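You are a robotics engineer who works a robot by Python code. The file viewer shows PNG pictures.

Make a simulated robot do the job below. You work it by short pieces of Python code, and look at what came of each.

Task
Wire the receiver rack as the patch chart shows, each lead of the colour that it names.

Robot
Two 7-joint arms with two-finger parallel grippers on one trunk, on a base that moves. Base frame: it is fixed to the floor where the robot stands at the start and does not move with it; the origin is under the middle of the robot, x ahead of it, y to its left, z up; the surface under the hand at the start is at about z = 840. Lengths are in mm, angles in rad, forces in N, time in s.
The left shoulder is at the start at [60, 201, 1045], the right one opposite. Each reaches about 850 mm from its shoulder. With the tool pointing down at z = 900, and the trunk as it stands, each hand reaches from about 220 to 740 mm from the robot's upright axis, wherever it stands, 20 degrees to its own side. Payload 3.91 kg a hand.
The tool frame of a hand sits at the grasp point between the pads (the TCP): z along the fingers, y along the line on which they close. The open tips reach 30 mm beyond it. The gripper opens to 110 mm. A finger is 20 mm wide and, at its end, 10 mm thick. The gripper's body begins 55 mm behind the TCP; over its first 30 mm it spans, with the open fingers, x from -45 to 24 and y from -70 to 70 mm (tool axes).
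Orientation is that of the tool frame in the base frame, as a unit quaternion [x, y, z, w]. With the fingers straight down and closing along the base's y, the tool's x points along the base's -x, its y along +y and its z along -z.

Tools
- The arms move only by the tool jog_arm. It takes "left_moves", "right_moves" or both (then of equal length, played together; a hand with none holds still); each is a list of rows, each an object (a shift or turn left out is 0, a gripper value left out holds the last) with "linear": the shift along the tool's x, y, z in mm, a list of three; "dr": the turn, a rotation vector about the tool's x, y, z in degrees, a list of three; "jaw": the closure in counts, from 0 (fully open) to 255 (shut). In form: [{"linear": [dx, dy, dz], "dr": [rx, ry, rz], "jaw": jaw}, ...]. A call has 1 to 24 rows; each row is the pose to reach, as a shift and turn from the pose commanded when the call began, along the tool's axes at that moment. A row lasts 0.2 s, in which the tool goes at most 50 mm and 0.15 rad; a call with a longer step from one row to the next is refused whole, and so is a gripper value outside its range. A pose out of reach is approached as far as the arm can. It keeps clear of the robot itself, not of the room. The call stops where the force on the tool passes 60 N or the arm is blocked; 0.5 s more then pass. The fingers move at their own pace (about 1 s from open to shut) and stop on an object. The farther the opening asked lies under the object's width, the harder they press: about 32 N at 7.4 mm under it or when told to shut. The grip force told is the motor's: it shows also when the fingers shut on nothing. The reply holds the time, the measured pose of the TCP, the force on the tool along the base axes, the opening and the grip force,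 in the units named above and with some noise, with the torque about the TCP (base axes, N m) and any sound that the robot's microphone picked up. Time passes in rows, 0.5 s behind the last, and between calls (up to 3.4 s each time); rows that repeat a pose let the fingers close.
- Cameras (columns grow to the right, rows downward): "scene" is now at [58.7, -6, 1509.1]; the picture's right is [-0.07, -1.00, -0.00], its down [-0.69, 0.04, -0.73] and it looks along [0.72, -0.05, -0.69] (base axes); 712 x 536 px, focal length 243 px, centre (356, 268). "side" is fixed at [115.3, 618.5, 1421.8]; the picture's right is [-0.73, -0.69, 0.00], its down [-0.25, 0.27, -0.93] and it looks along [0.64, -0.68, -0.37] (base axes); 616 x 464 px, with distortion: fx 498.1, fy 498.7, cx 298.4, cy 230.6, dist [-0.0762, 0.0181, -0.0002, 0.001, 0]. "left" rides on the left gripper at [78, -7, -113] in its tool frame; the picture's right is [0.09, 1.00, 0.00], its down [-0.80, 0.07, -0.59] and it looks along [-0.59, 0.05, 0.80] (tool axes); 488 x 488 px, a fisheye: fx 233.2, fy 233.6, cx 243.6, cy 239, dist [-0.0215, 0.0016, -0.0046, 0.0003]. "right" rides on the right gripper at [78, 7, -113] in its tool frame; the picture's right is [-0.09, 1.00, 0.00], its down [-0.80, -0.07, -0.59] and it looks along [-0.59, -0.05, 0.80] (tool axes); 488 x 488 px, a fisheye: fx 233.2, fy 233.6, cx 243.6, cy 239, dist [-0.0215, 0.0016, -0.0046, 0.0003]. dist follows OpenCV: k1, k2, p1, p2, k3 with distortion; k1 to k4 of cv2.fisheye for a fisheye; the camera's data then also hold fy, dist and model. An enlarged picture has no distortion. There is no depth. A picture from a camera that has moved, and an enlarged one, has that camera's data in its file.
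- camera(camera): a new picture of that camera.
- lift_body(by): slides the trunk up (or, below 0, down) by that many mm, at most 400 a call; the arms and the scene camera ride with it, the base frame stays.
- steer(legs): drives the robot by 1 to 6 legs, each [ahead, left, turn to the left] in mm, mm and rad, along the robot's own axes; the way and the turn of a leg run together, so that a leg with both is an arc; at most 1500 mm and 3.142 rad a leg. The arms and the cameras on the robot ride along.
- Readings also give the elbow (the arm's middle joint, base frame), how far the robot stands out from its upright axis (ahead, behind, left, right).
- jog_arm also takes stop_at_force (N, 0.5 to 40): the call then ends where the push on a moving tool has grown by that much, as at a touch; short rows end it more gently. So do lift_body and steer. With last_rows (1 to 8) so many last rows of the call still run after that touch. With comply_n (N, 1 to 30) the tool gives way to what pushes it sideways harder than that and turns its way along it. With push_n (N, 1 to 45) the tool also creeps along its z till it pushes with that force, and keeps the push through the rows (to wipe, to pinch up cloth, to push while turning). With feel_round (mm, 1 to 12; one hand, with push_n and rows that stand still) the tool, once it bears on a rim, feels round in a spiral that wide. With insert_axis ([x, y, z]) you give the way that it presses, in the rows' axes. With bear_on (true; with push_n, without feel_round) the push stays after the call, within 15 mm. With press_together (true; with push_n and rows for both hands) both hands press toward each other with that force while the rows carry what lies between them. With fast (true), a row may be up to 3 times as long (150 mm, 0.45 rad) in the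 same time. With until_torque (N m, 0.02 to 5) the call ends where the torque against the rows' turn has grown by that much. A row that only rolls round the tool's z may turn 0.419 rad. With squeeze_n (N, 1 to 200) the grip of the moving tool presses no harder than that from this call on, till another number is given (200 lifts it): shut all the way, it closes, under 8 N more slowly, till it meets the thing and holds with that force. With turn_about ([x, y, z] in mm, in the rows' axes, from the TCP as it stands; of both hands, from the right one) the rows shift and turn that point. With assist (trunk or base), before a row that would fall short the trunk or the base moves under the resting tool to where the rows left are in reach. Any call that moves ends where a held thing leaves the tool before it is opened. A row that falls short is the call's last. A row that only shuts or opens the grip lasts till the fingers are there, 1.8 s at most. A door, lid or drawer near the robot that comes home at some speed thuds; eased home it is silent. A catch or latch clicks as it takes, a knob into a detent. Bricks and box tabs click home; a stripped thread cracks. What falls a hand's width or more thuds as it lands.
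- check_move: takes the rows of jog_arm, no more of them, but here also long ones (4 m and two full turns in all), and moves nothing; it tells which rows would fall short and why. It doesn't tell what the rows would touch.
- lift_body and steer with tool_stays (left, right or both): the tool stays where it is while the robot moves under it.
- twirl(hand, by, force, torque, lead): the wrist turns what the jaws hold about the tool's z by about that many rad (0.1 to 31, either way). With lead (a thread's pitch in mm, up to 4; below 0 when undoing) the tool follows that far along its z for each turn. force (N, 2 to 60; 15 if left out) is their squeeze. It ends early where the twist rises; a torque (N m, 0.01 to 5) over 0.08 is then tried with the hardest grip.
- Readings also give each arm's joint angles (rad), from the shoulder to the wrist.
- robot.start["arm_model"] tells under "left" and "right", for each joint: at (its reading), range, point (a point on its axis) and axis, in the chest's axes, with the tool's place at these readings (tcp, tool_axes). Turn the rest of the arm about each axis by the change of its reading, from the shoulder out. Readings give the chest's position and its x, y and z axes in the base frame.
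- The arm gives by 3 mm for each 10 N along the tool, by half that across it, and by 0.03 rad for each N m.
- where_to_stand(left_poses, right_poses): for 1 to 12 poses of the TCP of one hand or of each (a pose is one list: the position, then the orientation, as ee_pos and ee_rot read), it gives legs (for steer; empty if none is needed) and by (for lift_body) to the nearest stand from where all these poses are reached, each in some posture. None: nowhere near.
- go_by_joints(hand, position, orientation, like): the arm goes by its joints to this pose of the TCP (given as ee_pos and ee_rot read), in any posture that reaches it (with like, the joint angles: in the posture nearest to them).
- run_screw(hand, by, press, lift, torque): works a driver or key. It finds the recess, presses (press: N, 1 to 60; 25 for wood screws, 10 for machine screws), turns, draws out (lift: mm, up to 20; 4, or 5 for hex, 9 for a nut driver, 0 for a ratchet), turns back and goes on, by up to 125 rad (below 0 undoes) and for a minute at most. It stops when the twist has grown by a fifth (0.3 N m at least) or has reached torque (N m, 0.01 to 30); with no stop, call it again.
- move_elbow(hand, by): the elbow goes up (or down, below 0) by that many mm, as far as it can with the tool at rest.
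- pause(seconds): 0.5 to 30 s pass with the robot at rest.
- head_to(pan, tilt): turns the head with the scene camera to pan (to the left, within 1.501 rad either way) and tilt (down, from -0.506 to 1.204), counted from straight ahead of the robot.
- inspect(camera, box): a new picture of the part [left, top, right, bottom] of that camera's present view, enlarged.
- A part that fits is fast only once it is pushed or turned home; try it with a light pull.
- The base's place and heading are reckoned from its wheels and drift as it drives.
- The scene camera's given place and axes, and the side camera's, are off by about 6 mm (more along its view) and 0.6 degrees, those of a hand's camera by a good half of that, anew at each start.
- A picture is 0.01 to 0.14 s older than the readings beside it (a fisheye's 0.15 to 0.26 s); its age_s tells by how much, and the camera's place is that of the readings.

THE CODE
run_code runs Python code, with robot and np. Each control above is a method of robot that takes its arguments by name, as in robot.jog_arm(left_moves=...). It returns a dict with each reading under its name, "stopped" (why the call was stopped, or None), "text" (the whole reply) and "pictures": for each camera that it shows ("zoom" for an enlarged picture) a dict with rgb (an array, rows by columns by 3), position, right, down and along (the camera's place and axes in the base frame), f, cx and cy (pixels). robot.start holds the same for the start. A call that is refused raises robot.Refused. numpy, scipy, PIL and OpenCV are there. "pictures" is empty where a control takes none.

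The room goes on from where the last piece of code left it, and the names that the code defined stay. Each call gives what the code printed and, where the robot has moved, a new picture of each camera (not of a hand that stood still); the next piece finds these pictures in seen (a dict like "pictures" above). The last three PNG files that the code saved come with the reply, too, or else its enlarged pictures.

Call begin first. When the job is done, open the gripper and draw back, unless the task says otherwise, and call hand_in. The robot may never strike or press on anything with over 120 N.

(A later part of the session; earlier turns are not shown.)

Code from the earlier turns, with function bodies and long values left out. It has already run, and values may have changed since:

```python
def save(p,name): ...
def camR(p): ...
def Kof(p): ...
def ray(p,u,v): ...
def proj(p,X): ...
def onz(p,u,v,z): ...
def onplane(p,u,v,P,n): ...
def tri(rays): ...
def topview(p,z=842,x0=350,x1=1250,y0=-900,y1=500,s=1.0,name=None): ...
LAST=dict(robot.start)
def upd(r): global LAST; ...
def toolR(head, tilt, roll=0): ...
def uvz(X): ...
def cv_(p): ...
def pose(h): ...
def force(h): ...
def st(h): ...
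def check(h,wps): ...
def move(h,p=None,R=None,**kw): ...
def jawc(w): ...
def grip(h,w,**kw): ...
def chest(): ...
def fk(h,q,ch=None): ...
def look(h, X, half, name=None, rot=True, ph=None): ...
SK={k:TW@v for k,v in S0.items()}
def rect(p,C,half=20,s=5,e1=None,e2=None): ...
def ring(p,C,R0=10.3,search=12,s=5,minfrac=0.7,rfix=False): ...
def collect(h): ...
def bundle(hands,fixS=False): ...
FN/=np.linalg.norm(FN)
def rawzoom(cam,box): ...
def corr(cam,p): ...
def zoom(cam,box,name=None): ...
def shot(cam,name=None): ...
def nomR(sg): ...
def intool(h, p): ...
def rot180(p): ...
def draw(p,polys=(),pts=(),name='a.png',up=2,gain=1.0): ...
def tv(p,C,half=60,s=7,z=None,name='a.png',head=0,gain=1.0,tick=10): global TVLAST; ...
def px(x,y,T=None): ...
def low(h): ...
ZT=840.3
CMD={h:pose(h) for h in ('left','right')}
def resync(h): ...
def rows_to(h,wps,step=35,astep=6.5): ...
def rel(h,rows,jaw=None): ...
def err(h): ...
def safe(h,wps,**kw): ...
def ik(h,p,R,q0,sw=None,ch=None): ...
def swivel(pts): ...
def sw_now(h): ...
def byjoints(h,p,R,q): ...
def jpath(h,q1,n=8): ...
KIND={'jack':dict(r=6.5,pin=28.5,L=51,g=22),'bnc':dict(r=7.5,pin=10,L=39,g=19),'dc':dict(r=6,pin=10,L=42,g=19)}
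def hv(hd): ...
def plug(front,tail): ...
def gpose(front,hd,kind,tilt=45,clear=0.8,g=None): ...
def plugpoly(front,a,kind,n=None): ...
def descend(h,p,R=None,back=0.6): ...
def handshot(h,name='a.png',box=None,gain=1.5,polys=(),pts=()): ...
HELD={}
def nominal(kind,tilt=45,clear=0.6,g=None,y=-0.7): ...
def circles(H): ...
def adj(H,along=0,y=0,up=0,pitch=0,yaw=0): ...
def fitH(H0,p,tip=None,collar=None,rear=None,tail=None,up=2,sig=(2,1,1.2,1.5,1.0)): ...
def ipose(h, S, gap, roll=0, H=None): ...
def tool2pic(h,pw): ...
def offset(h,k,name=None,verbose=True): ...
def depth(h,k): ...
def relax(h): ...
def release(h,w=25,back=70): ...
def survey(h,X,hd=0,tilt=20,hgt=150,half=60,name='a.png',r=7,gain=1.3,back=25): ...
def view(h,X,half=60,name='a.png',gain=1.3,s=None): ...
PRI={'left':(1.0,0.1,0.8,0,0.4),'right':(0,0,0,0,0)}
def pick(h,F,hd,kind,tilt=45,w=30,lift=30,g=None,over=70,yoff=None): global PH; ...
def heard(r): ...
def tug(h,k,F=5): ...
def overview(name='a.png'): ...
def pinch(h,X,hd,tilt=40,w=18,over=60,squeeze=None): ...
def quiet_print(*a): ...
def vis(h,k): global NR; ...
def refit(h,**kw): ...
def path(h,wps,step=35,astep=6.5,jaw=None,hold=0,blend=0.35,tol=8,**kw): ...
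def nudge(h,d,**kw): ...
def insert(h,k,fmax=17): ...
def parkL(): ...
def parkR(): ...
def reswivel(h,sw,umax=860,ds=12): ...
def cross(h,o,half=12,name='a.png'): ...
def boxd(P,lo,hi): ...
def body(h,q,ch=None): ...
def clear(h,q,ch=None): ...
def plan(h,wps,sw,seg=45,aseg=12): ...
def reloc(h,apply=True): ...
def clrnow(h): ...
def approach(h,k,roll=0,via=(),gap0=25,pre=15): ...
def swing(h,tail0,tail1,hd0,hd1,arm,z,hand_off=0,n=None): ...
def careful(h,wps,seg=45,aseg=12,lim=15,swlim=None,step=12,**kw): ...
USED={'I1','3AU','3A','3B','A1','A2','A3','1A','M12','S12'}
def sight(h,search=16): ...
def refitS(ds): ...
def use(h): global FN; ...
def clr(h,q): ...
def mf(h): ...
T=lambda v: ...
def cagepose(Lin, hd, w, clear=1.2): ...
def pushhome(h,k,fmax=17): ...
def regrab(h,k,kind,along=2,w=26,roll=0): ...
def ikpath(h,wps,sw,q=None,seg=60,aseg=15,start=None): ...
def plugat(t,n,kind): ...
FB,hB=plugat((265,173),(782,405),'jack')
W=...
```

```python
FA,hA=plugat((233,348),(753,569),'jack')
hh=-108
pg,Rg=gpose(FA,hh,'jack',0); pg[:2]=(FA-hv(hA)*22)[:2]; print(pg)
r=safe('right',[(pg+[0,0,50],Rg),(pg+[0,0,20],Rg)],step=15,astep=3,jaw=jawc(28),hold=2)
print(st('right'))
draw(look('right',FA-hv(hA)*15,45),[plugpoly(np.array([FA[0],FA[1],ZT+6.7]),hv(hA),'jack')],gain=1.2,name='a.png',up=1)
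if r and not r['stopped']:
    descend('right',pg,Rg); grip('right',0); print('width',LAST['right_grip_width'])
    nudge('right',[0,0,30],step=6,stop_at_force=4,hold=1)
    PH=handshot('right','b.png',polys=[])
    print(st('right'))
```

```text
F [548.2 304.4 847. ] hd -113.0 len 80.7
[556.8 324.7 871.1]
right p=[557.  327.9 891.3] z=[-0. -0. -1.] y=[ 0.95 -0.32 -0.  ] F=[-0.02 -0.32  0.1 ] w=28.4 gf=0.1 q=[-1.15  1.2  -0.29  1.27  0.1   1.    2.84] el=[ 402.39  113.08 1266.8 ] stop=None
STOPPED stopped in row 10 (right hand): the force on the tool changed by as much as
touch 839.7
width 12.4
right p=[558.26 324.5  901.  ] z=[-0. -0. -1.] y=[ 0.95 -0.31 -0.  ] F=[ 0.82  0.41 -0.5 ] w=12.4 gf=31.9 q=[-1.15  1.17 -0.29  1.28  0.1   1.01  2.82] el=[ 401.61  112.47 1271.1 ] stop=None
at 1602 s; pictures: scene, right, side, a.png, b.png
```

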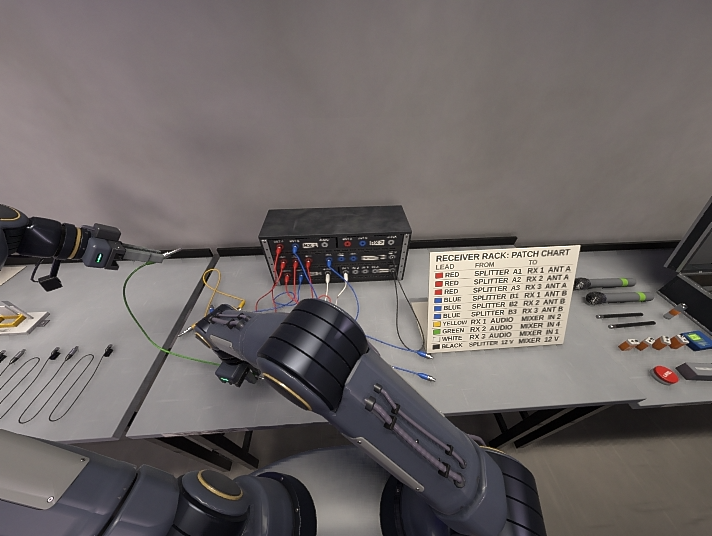

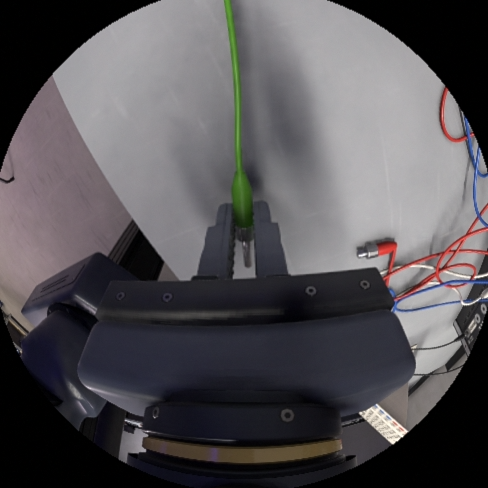

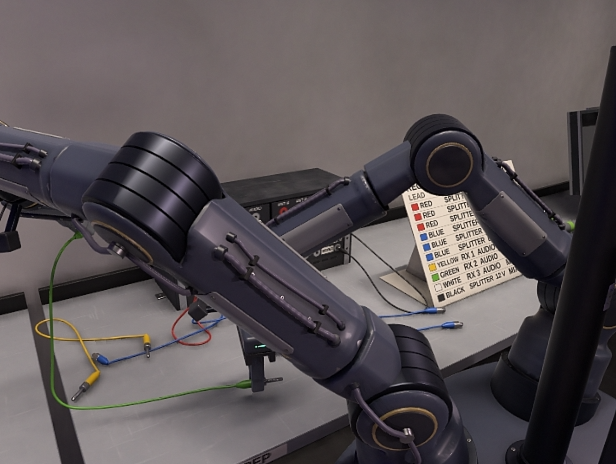

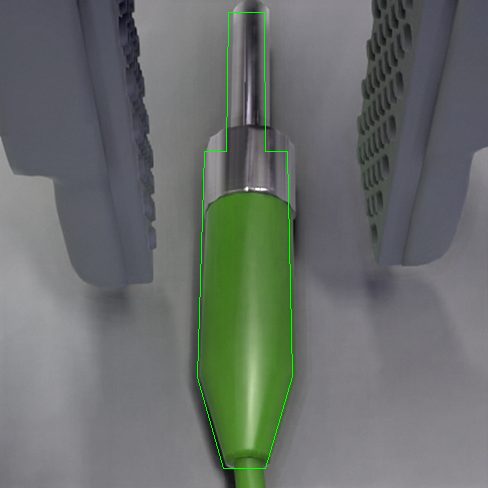

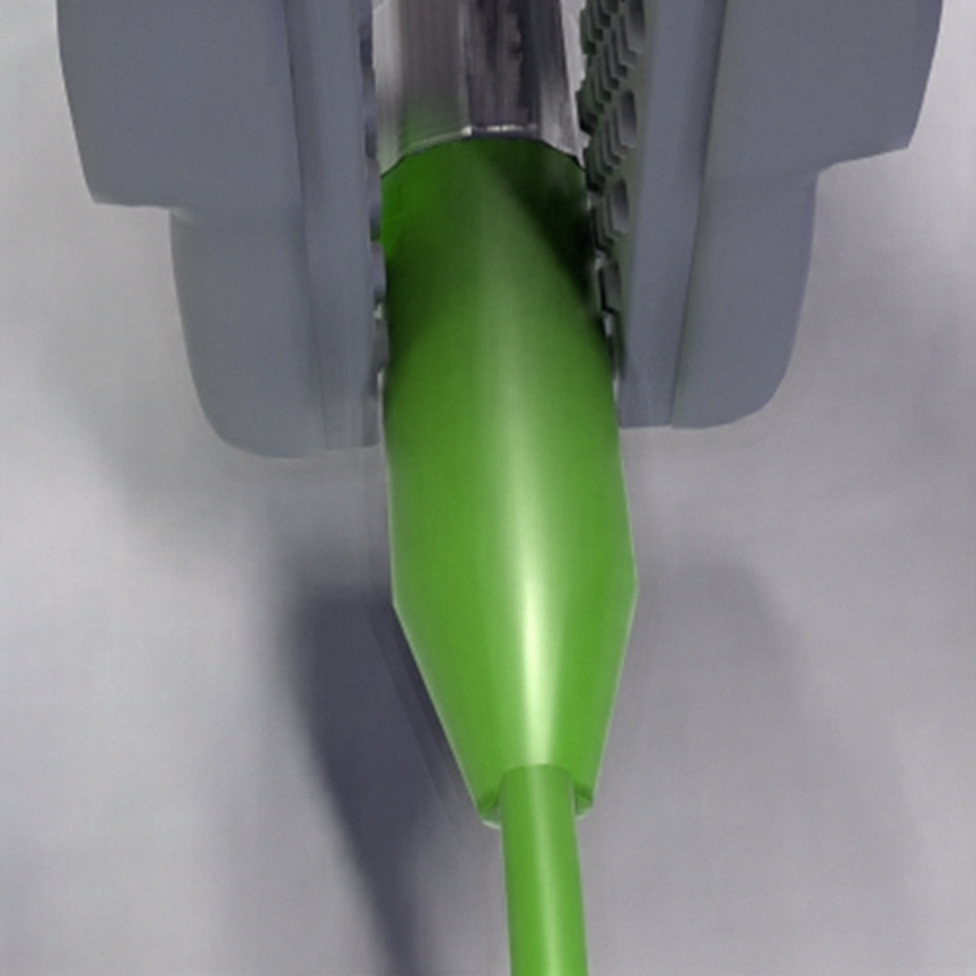

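```python
def dist(): return round(np.linalg.norm(CMD['left'][0]-CMD['right'][0]))
def seq(steps,step=12,F=4):
    for h,p,R in steps:
        ok=careful(h,[(np.array(p,float),R)],step=step,stop_at_force=F,lim=25); print('  dist',dist())
        if not ok: return False
    return True
ok=seq([('right',[560,290,1000],toolR(-95,0)),('right',[570,210,1060],toolR(-65,0)),('left',[700,490,1130],toolR(-30,45)),('right',[600,90,1060],toolR(-25,0)),('left',[680,400,1100],toolR(-15,45))])
print(sw_now('right'))
```

```text
right p=[ 561.39  291.37 1000.7 ] z=[-0.   -0.01 -1.  ] y=[ 1.   -0.09 -0.  ] F=[-0.65  0.56  0.3 ] w=12.4 gf=32.2 q=[-1.15  0.95 -0.28  1.3   0.02  1.19  2.61] el=[ 390.09   55.48 1322.5 ] stop=None 2 chart 343(0) rack 273(6)
  dist 341
right p=[ 569.47  209.17 1058.6 ] z=[ 0.  0. -1.] y=[0.91 0.42 0.  ] F=[-0.39 -0.51  0.1 ] w=12.4 gf=32.5 q=[-1.03  0.69 -0.2   1.47 -0.11  1.26  2.05] el=[ 386.84  -27.18 1359.5 ] stop=None -6 chart 343(0) rack 262(5)
  dist 382
left p=[ 700.82  489.82 1128.8 ] z=[ 0.61 -0.35 -0.71] y=[ 0.49  0.87 -0.  ] F=[-0.39 -0.1  -0.4 ] w=12.3 gf=32.1 q=[ 1.19  0.15  0.76  1.56  0.33  0.94 -1.24] el=[ 290.48  445.67 1349.2 ] stop=None 28 chart 534(0) rack 295(5)
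  dist 317
right p=[ 598.7    88.15 1059.1 ] z=[ 0.    0.01 -1.  ] y=[0.42 0.91 0.01] F=[ 0.63 -0.46 -0.4 ] w=12.4 gf=32.6 q=[-0.76  0.47 -0.1   1.68 -0.24  1.22  1.21] el=[ 387.5  -116.38 1371.8 ] stop=None -15 chart 207(5) rack 248(5)
  dist 419
left p=[ 679.62  398.14 1101.5 ] z=[ 0.68 -0.18 -0.71] y=[ 0.26  0.97 -0.  ] F=[0.75 0.29 0.1 ] w=12.3 gf=31.4 q=[ 1.12 -0.09  0.81  1.97  0.39  0.52 -0.96] el=[ 259.82  379.04 1379.8 ] stop=None 19 chart 494(5) rack 268(5)
  dist 323
-14.85892676590002
at 1628 s; pictures: scene, right, left, side
```

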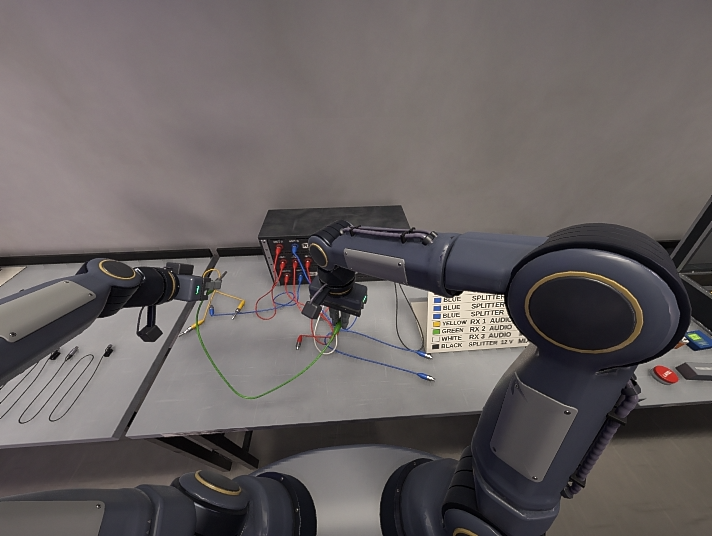

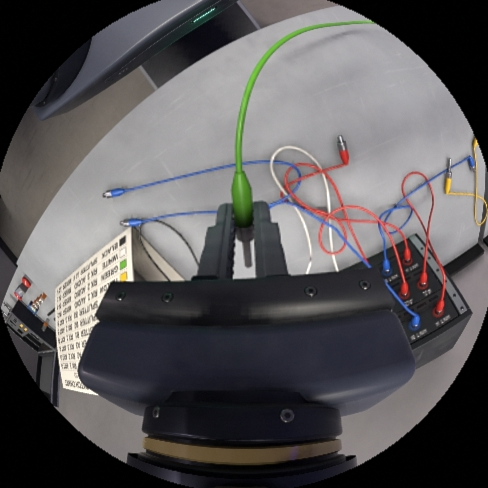

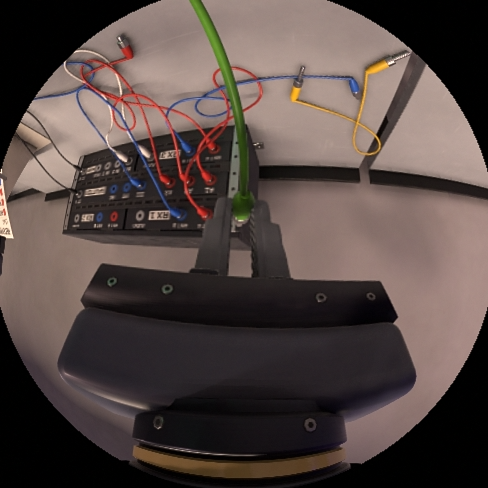

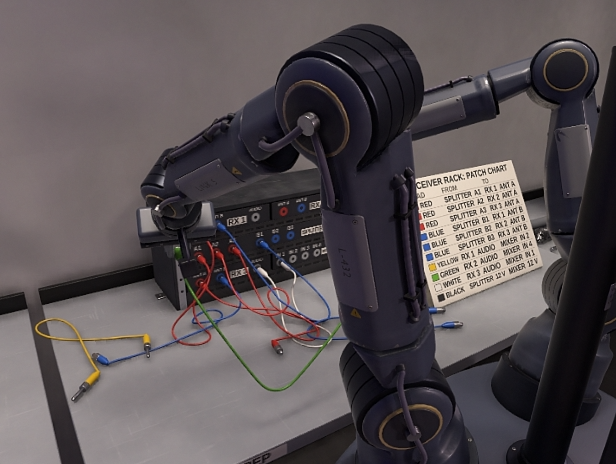

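```python
FG=np.array([785,-8,0.]); hg=0
pv,Rv=gpose(FG,hg,'jack',0)
for t in (0,15,30,45): print(t,gpose(FG,hg,'jack',t)[0].round(1))
ok=seq([('right',[700,10,1040],toolR(-5,0)),('left',[660,330,1050],toolR(-15,45)),('right',pv+[0,0,80],Rv),('left',[650,300,1000],toolR(-15,45)),('right',pv+[0,0,15],Rv)])
print(sw_now('right'))
if ok:
    descend('right',pv,Rv,back=0.5); print(st('right'))
    ikpath('right',[gpose(FG,hg,'jack',45)],sw_now('right'))
    print(check('right',[gpose(FG,hg,'jack',t) for t in (15,30,45)])[:200])
    PH=handshot('right','b.png',polys=[])
```

```text
0 [763.   -8.  871.1]
15 [756.   -8.  872.7]
30 [753.3  -8.  872.1]
45 [748.9  -8.  869.4]
right p=[ 700.08   10.01 1039.2 ] z=[ 0.  0. -1.] y=[0.08 1.   0.  ] F=[ 0.05 -1.02 -0.4 ] w=12.4 gf=31.9 q=[-0.47  0.57 -0.09  1.48 -0.29  1.24  0.59] el=[ 441.47 -134.33 1346.5 ] stop=None -17 chart 79(5) rack 161(5)
  dist 395
left p=[ 659.42  330.11 1051.8 ] z=[ 0.68 -0.18 -0.71] y=[0.26 0.97 0.  ] F=[ 0.07  0.12 -0.7 ] w=12.3 gf=32.0 q=[ 1.1  -0.06  0.98  2.2   0.26  0.22 -0.74] el=[ 260.21  388.21 1374.8 ] stop=None 20 chart 425(5) rack 255(5)
  dist 323
right p=[763.87  -8.06 951.3 ] z=[ 0.    0.01 -1.  ] y=[-0.    1.    0.01] F=[-0.02 -0.32 -0.5 ] w=12.4 gf=31.8 q=[-0.32  0.8  -0.09  1.35 -0.3   1.09  0.41] el=[ 507.51 -123.9  1299.3 ] stop=None -16 chart 62(6) rack 99(5)
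  dist 367
left p=[ 651.37  301.7  1001.2 ] z=[ 0.68 -0.18 -0.71] y=[0.26 0.97 0.  ] F=[ 0.05 -0.19 -0.2 ] w=12.3 gf=32.1 q=[ 1.27  0.28  1.35  2.33 -1.7   0.32  1.13] el=[ 301.07  484.08 1326.4 ] stop=None 39 chart 394(5) rack 256(5)
  dist 332
right p=[762.65  -6.1  886.4 ] z=[ 0.    0.01 -1.  ] y=[-0.    1.    0.01] F=[ 0.78 -0.63 -0.2 ] w=12.3 gf=31.6 q=[-0.29  0.9  -0.1   1.4  -0.32  0.94  0.43] el=[ 532.37 -115.31 1276.2 ] stop=None -15 chart 74(2) rack 92(3)
  dist 347
-14.823348915527768
STOPPED stopped in row 11 (right hand): the force on the tool changed by as much as
touch 840.4
right p=[762.65  -7.74 870.5 ] z=[ 0.   -0.01 -1.  ] y=[-0.    1.   -0.01] F=[ 0.61 -1.19 -0.2 ] w=12.3 gf=31.6 q=[-0.29  0.93 -0.11  1.4  -0.32  0.92  0.43] el=[ 540.81 -110.32 1267.9 ] stop=None
right end q [-0.35  0.83 -0.12  2.02 -2.38  0.57  2.49] err 0.0 min clr [ 61. 121.]
every row is in reach
at 1657 s; pictures: scene, right, left, side, b.png
```

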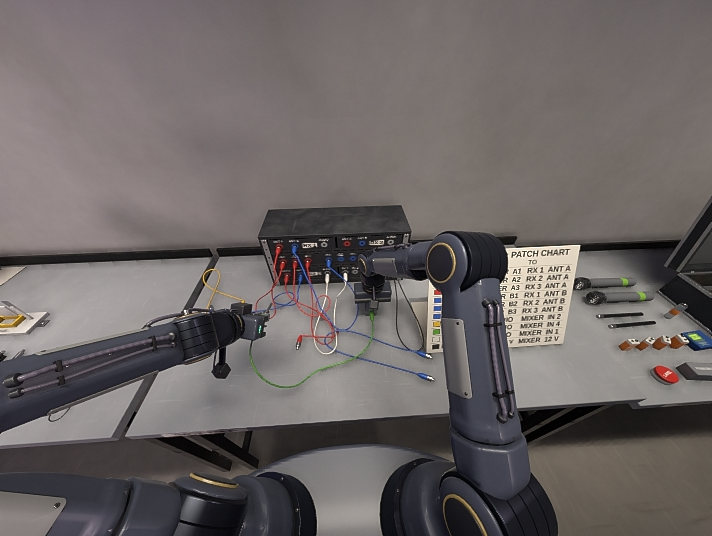

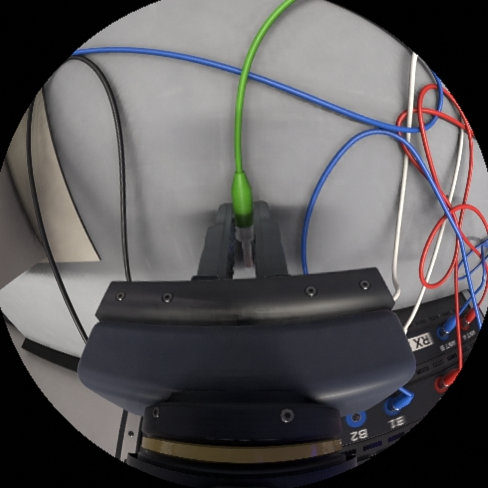

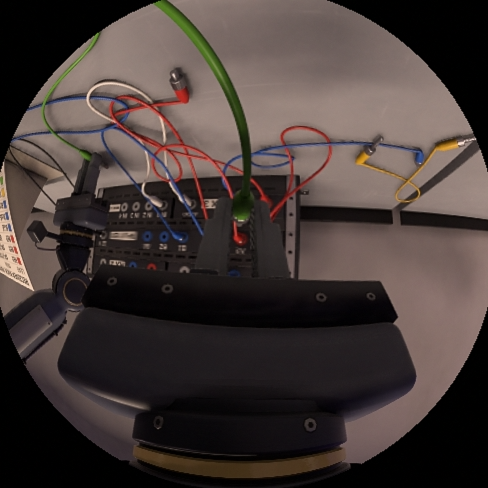

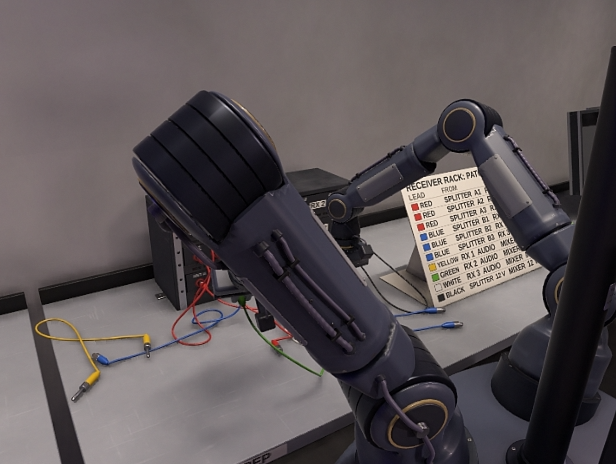

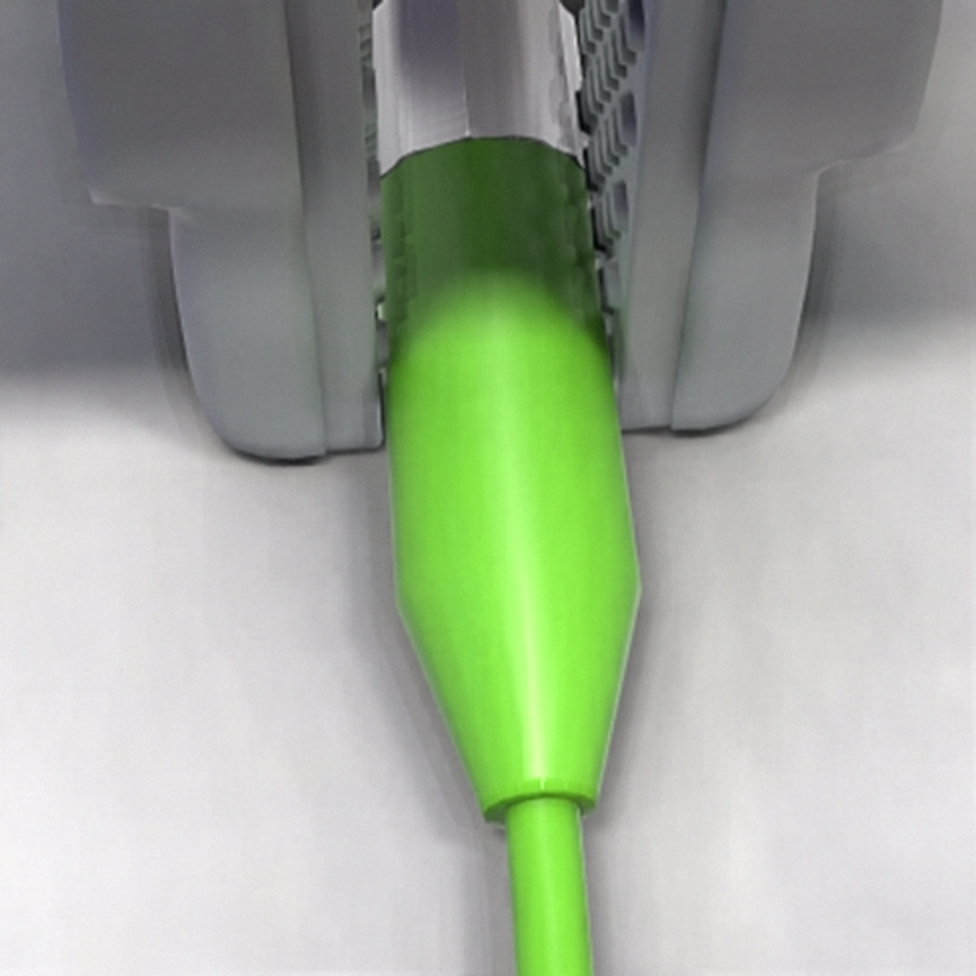

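```python
def cagetilt(h,F,hd,kind,w=17):
    grip(h,w); resync(h)
    r=safe(h,[gpose(F,hd,kind,t,clear=1.8) for t in (3,10,20,30,38,45)],step=3,astep=2.5,stop_at_force=3,hold=2)
    print(st(h),round(sw_now(h)),clrnow(h),round(low(h),1))
    H=adj(nominal(kind,45,y=-0.7 if h=='left' else 0),*PRI[h]); HELD[h]=H
    global PH; PH=handshot(h,'b.png',polys=circles(H)); return r
r=cagetilt('right',FG,hg,'jack')
```

```text
right p=[747.3   -6.12 872.4 ] z=[ 0.71 -0.   -0.71] y=[ 0.  1. -0.] F=[ 0.22 -0.05 -0.7 ] w=16.5 gf=0.1 q=[-1.    1.16 -0.94  2.03 -0.33 -0.37  0.93] el=[ 443.28   86.4  1267.5 ] stop=None 30 chart 62(6) rack 174(5) 844.1
at 1662 s; pictures: scene, right, side, b.png
```

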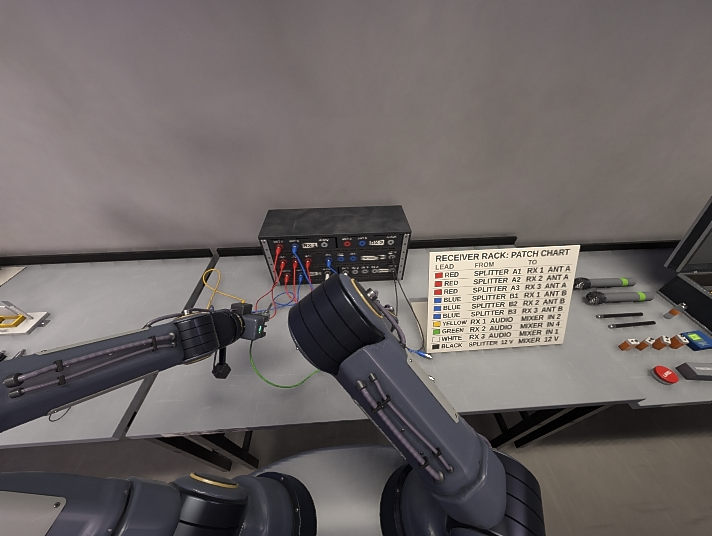

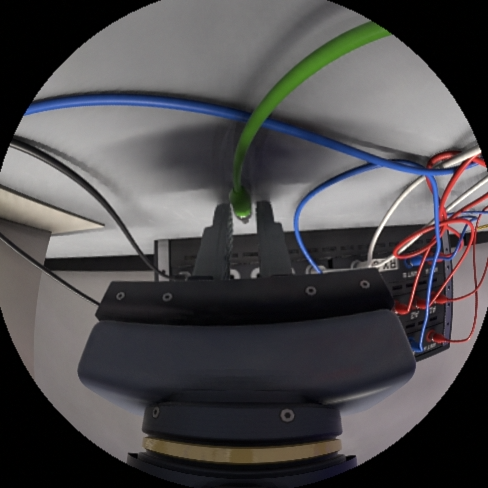

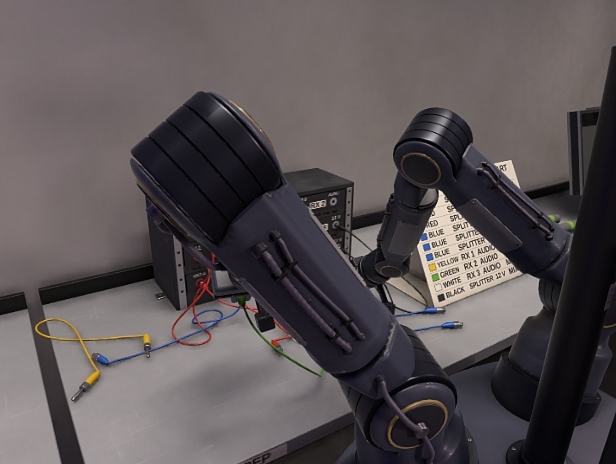

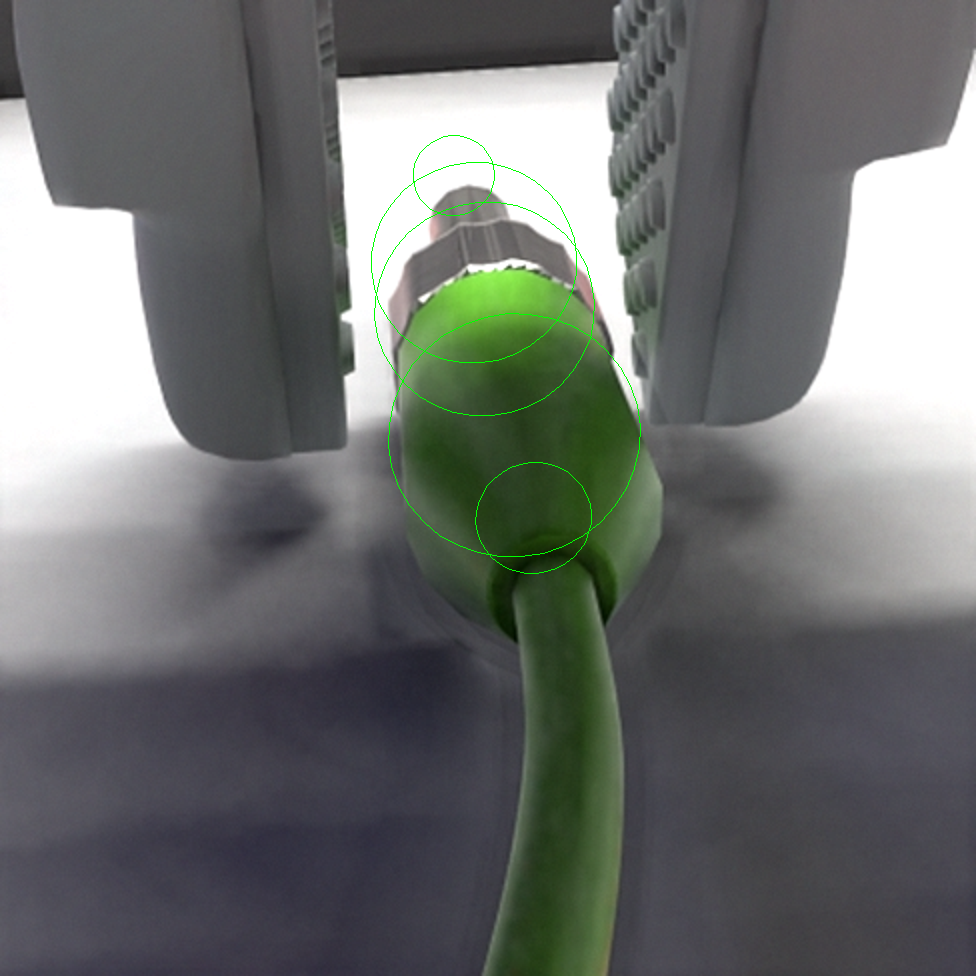

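```python
def cageclose(h,F,hd,kind,lift=25):
    pg,Rg=gpose(F,hd,kind,45)
    move(h,pg+[0,0,1.5],Rg,step=2)
    r=move(h,pg-[0,0,4],Rg,step=0.8,stop_at_force=2.5); print('touch' if r['stopped'] else 'no touch',round(low(h),1))
    if r['stopped']: nudge(h,[0,0,0.6])
    grip(h,0); print('width',LAST[h+'_grip_width']); nudge(h,[0,0,lift],step=5,hold=1,stop_at_force=4)
cageclose('right',FG-hv(hg)*2,hg,'jack')
use('right')
ok=seq([('left',[680,300,1020],toolR(-15,45)),('right',[770,-33,921],toolR(0,45))],step=8)
print(sw_now('right'))
p,R=ipose('right',SK['I4'],-31.5); ikpath('right',[(p,R)],sw_now('right'),seg=20); print(check('right',[(p,R)])[:200])
PH=handshot('right','b.png',polys=circles(HELD['right']))
```

```text
STOPPED stopped in row 7 (right hand): the force on the tool changed by as much as 
touch 840.4
width 12.4
left p=[ 680.67  301.61 1020.  ] z=[ 0.68 -0.18 -0.71] y=[0.26 0.97 0.  ] F=[-0.32 -0.39 -1.2 ] w=12.3 gf=32.3 q=[ 1.17  0.34  1.32  2.21 -1.48  0.39  0.9 ] el=[ 312.16  493.35 1318.2 ] stop=None 43 chart 389(5) rack 226(5)
  dist 339
right p=[769.93 -35.2  919.9 ] z=[ 0.71  0.   -0.71] y=[0. 1. 0.] F=[-0.22  0.05 -0.2 ] w=12.4 gf=32.1 q=[-0.91  0.94 -0.92  1.99 -0.47 -0.24  0.87] el=[ 443.94   19.46 1312.6 ] stop=None 20 chart 32(6) rack 151(5)
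  dist 360
20.491147139569275
right end q [-0.69  1.06 -0.83  1.56 -1.52 -0.14  1.89] err 0.0 min clr [37. 40.]
every row is in reach
at 1671 s; pictures: scene, right, left, side, b.png
```

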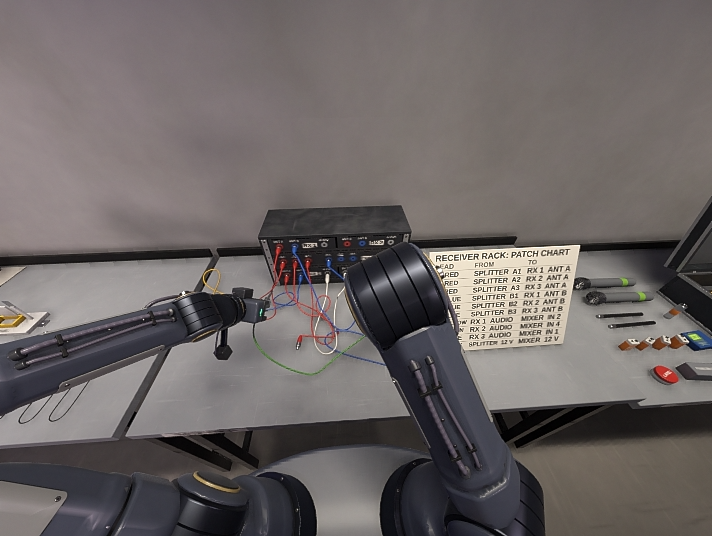

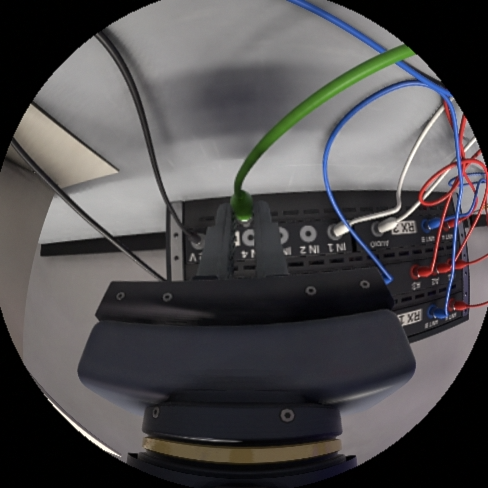

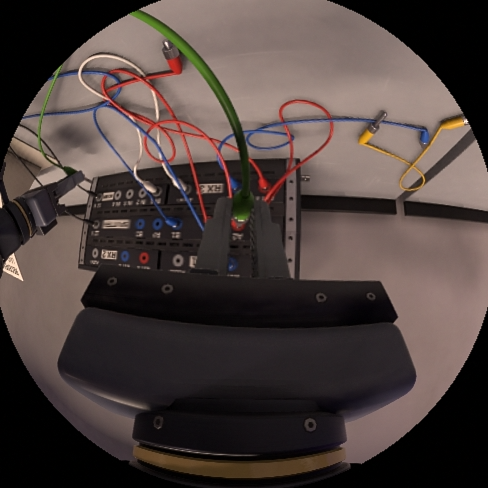

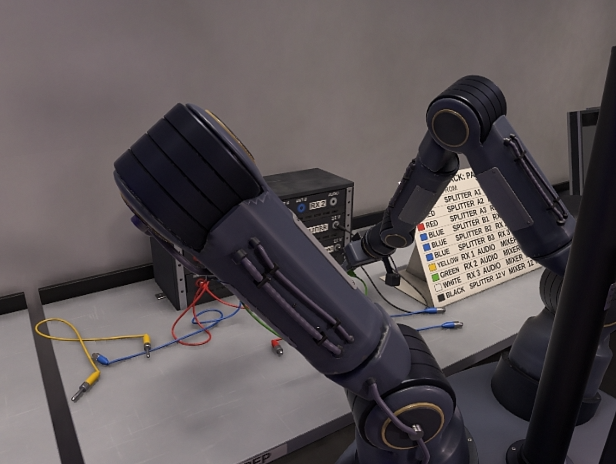

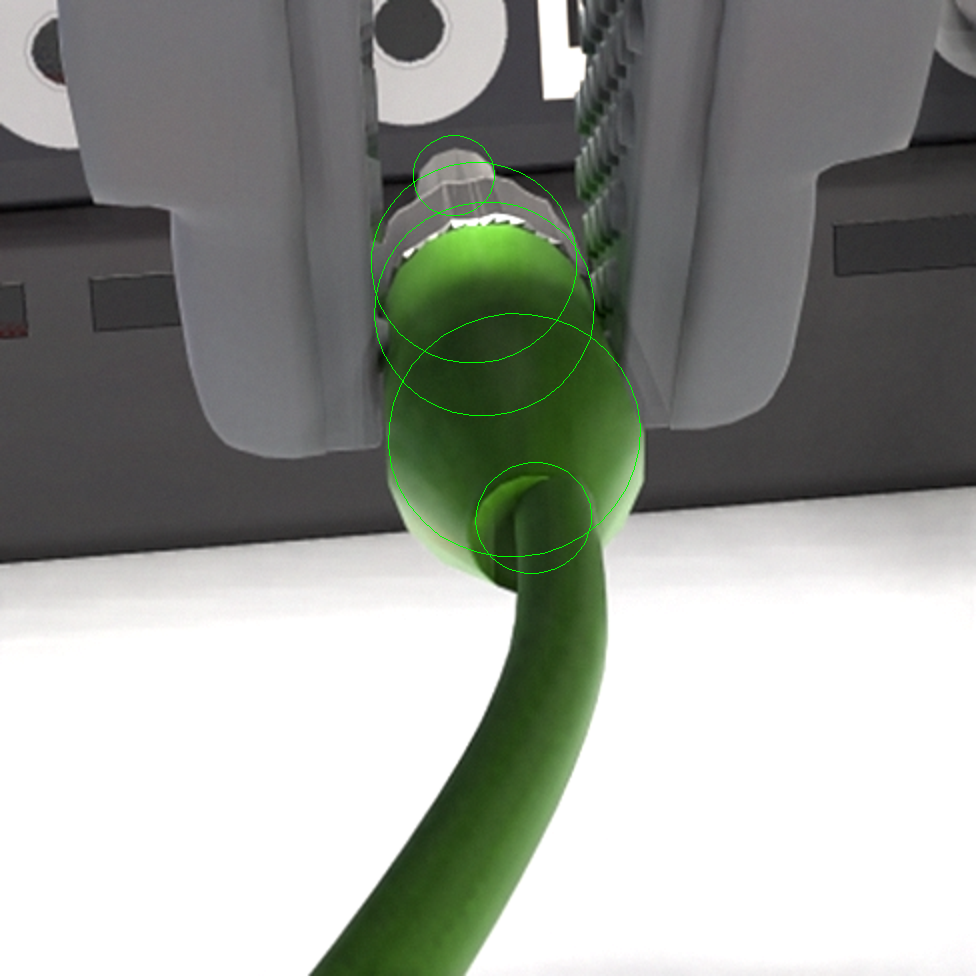

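```python
refit('right',tip=(457,149),collar=(477,177),rear=(485,217),tail=(532,534))
p,R=ipose('right',SK['I4'],-31.5)
for s in (30,40): ikpath('right',[(p,R)],s,seg=20)
p0=CMD['right']
upd(robot.move_elbow(hand='right',by=-45)); resync('right'); print(st('right'),sw_now('right'),clrnow('right'))
ok=approach('right','I4')
print(clrnow('right'))
```

```text
adj along,y,up,pitch,yaw [-0.14  0.03 -0.86 -0.23 -0.23] res [-0.03  0.15 -0.31 -0.12  0.39 -0.21 -0.06  0.06]
right end q [-0.76  1.15 -0.99  1.56 -1.44 -0.27  1.91] err 0.0 min clr [37. 40.]
right end q [-0.83  1.25 -1.14  1.56 -1.38 -0.39  1.98] err 0.0 min clr [37. 40.]
right p=[769.81 -34.71 920.  ] z=[ 0.71  0.   -0.71] y=[0. 1. 0.] F=[-0.22  0.05 -0.6 ] w=12.4 gf=31.8 q=[-1.06  1.16 -1.19  1.99 -0.94 -0.43  1.52] el=[ 427.25   93.22 1271.6 ] stop=None 38.988573981325835 chart 33(6) rack 152(5)
I4 gap 26.4 lat [-0.18  0.73] frac 0.56 nb 4 [-0.24  0.36] axis err deg [0.34 0.17]
I4 gap 9.7 lat [-0.17 -0.1 ] frac 0.43 nb 4 [-0.52 -0.4 ] axis err deg [0.26 0.22]
I4 gap 3.7 lat [-0.17 -0.85] frac 0.38 nb 4 [-0.16 -1.06] axis err deg [0.21 0.21]
I4 gap 3.7 lat [-0.23 -0.2 ] frac 0.38 nb 4 [-0.31 -0.42] axis err deg [0.23 0.17]
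right p=[844.49 -34.49 921.2 ] z=[ 0.71  0.01 -0.7 ] y=[-0.01  1.    0.  ] F=[-0.19  1.19 -0.4 ] w=12.4 gf=32.1 q=[-0.85  1.13 -1.04  1.71 -1.18 -0.3   1.67] el=[ 474.81   53.46 1266.3 ] stop=None 32
chart 58(3) rack 77(5)
at 1678 s; pictures: scene, right, side, a.png
```

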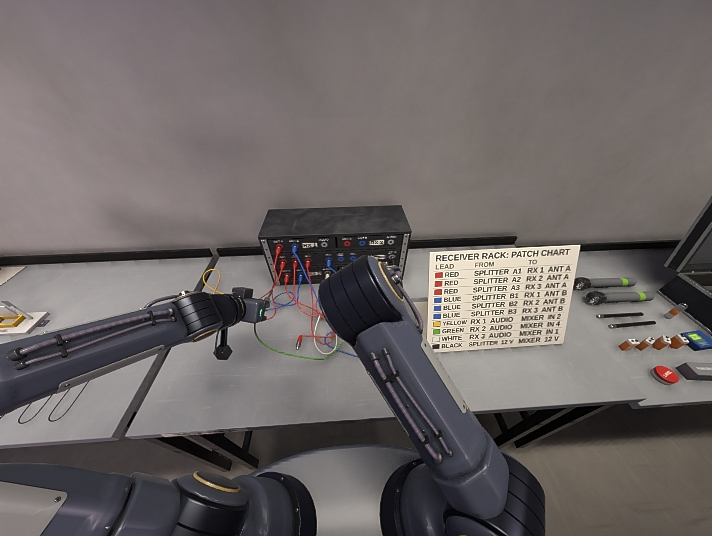

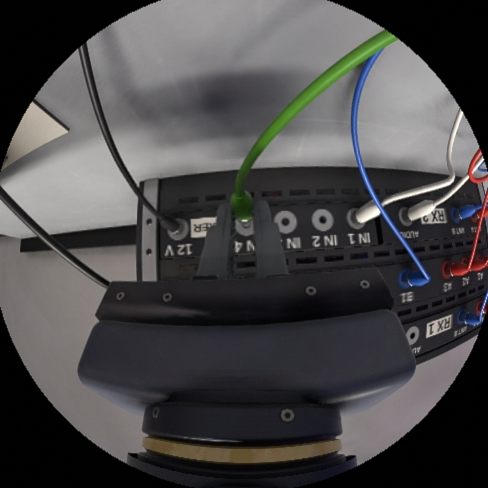

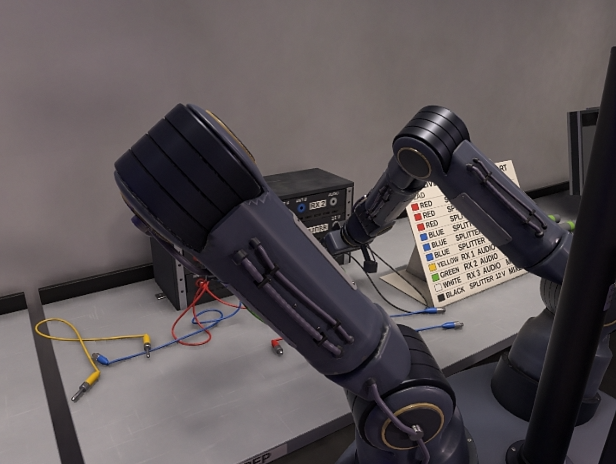

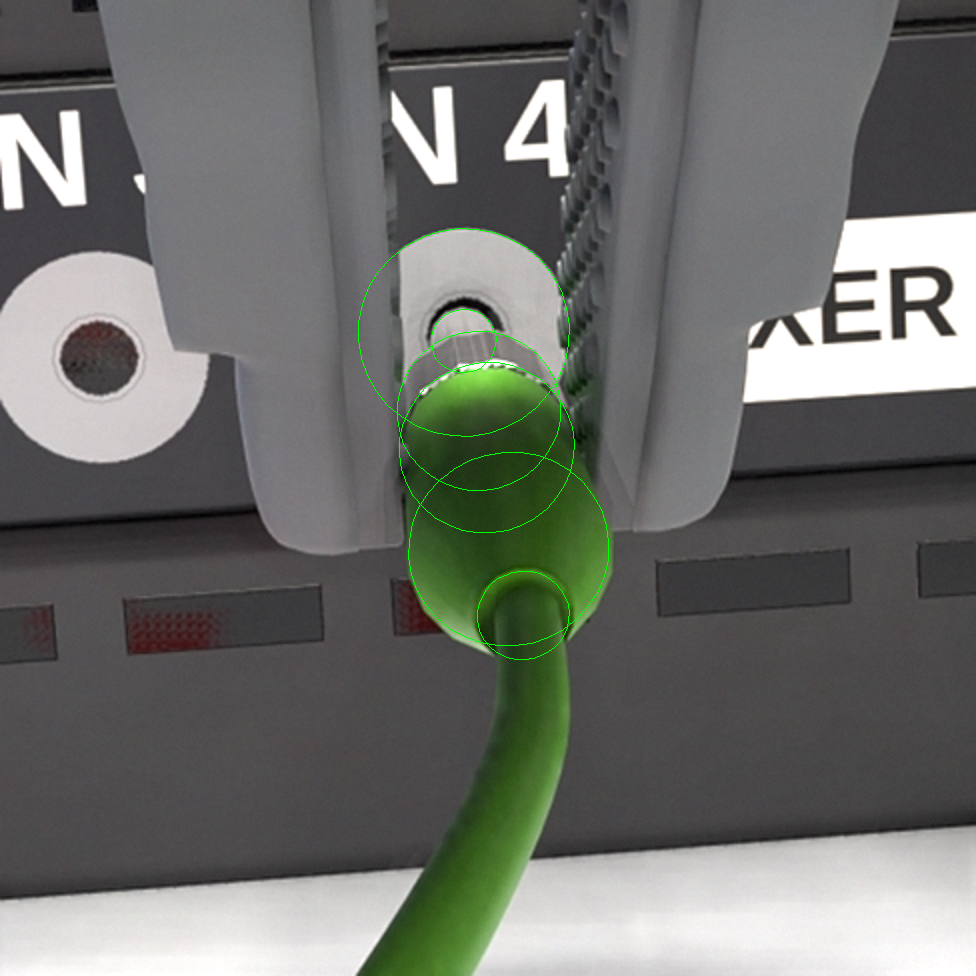

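```python
if insert('right','I4'): tug('right','I4')
print(st('right'),sw_now('right'),clrnow('right'))
PH=handshot('right','b.png',polys=circles(HELD['right']))
```

```text
entry 6.54 [-0.25  0.05 -1.59]
mid 17.44 [-2.88  0.1  -0.27]
18.92 [-4.44 -0.12 -0.09]
20.05 [-8.26 -1.06  0.13]
20.86 [-10.85   0.72   1.32]
21.38 [-12.02  -0.71   0.41]
24.58 [-8.9  -0.42  0.02]
27.56 [-9.18  1.05  0.27]
29.24 [-9.48  1.18 -0.39]
>> heard: snap
30.79 [-9.31 -0.07 -0.56]
31.41 [-11.58  -0.25  -0.24]
31.78 [-17.61   0.43   2.03]
tug 31.78 -> 31.65 [ 5.98 -2.32 -2.09]
right p=[879.9  -33.89 919.5 ] z=[ 0.71  0.   -0.7 ] y=[-0.01  1.   -0.  ] F=[ 7.25 -3.03 -2.8 ] w=12.4 gf=32.2 q=[-0.75  1.12 -0.96  1.57 -1.45 -0.23  1.9 ] el=[ 498.58   31.37 1263.9 ] stop=None 27.670487789696384 chart 54(3) rack 43(5)
at 1702 s; pictures: scene, right, side, b.png
```

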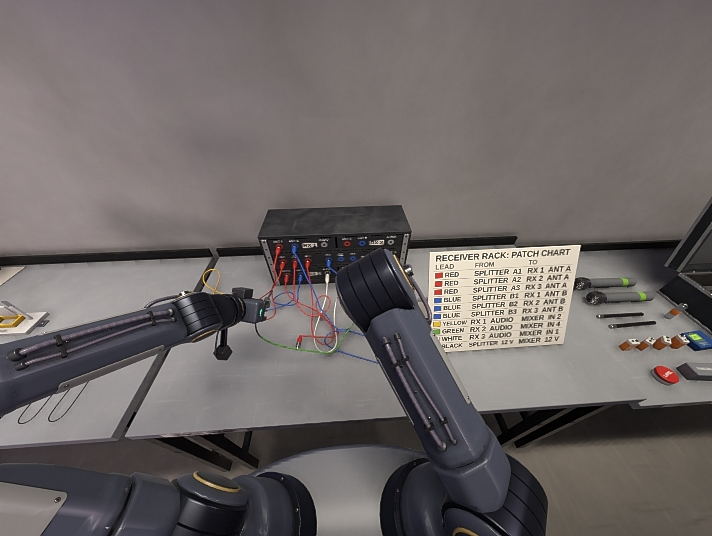

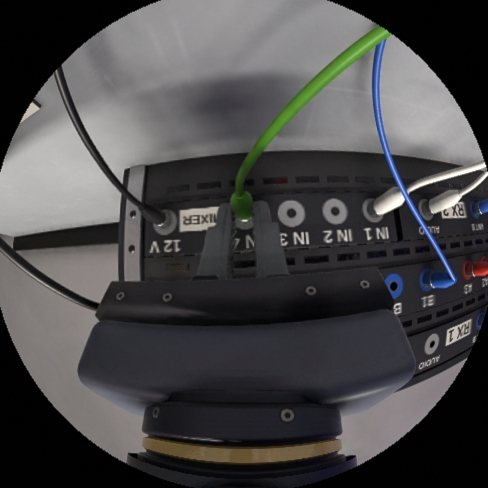

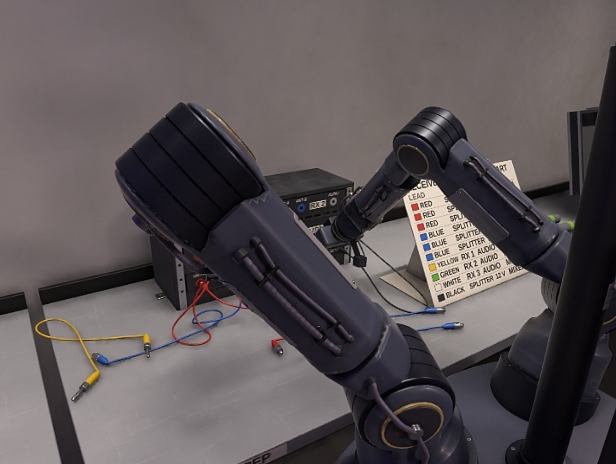

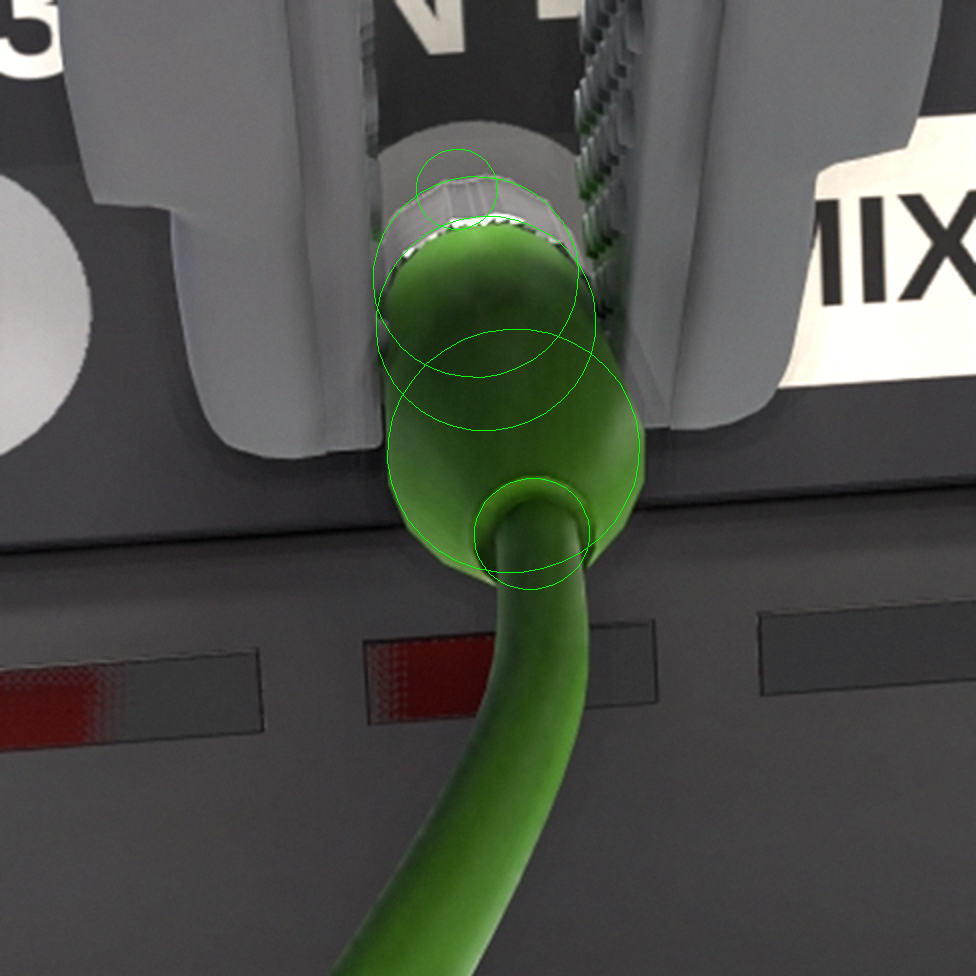

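```python
release('right'); USED.add('I4')
ok=careful('right',[(np.array([760,0,1020.]),toolR(0,35)),(np.array([690,10,1080.]),toolR(0,20)),(np.array([600,-50,1170.]),toolR(0,15)),(np.array([540,-230,1210.]),toolR(0,20))],step=20,lim=25,stop_at_force=6)
print(st('right'),sw_now('right'))
use('left')
for roll in (-20,-25,-30,-35):
    p,R=ipose('left',SK['2AU'],-31.5,roll); print(roll,p.round(),R[:,2].round(2))
    ikpath('left',[(np.array([740,100,1060.]),toolR(0,45)),(p-FN*110,R),(p,R)],32)
```

```text
right p=[ 539.14 -230.62 1211.4 ] z=[ 0.35  0.   -0.94] y=[0. 1. 0.] F=[ 0.44  0.32 -0.1 ] w=25.1 gf=0.1 q=[-1.5   0.77 -2.48  1.75 -2.58 -1.5   2.19] el=[ 291.28   22.32 1359.9 ] stop=None 30 chart 264(5) rack 407(5)
right p=[ 539.14 -230.62 1211.4 ] z=[ 0.35  0.   -0.94] y=[0. 1. 0.] F=[ 0.44  0.32 -0.1 ] w=25.1 gf=0.1 q=[-1.5   0.77 -2.48  1.75 -2.58 -1.5   2.19] el=[ 291.28   22.32 1359.9 ] stop=None 30.196884361418455
-20 [ 875.  -74. 1048.] [ 0.71 -0.24 -0.66]
left end q [-0.5   1.08  0.31  1.01 -1.2   0.69  1.38] err 0.0 min clr [12. 45.]
-25 [ 875.  -72. 1047.] [ 0.71 -0.3  -0.64]
left end q [-0.47  1.06  0.31  1.06 -1.22  0.6   1.46] err 0.0 min clr [20. 43.]
-30 [ 875.  -71. 1046.] [ 0.71 -0.36 -0.61]
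left end q [-0.45  1.04  0.31  1.11 -1.24  0.52  1.54] err 0.0 min clr [27. 43.]
-35 [ 875.  -69. 1045.] [ 0.71 -0.41 -0.58]
left end q [-0.42  1.02  0.31  1.16 -1.29  0.43  1.64] err 0.0 min clr [34. 43.]
at 1737 s; pictures: scene, right, side
```

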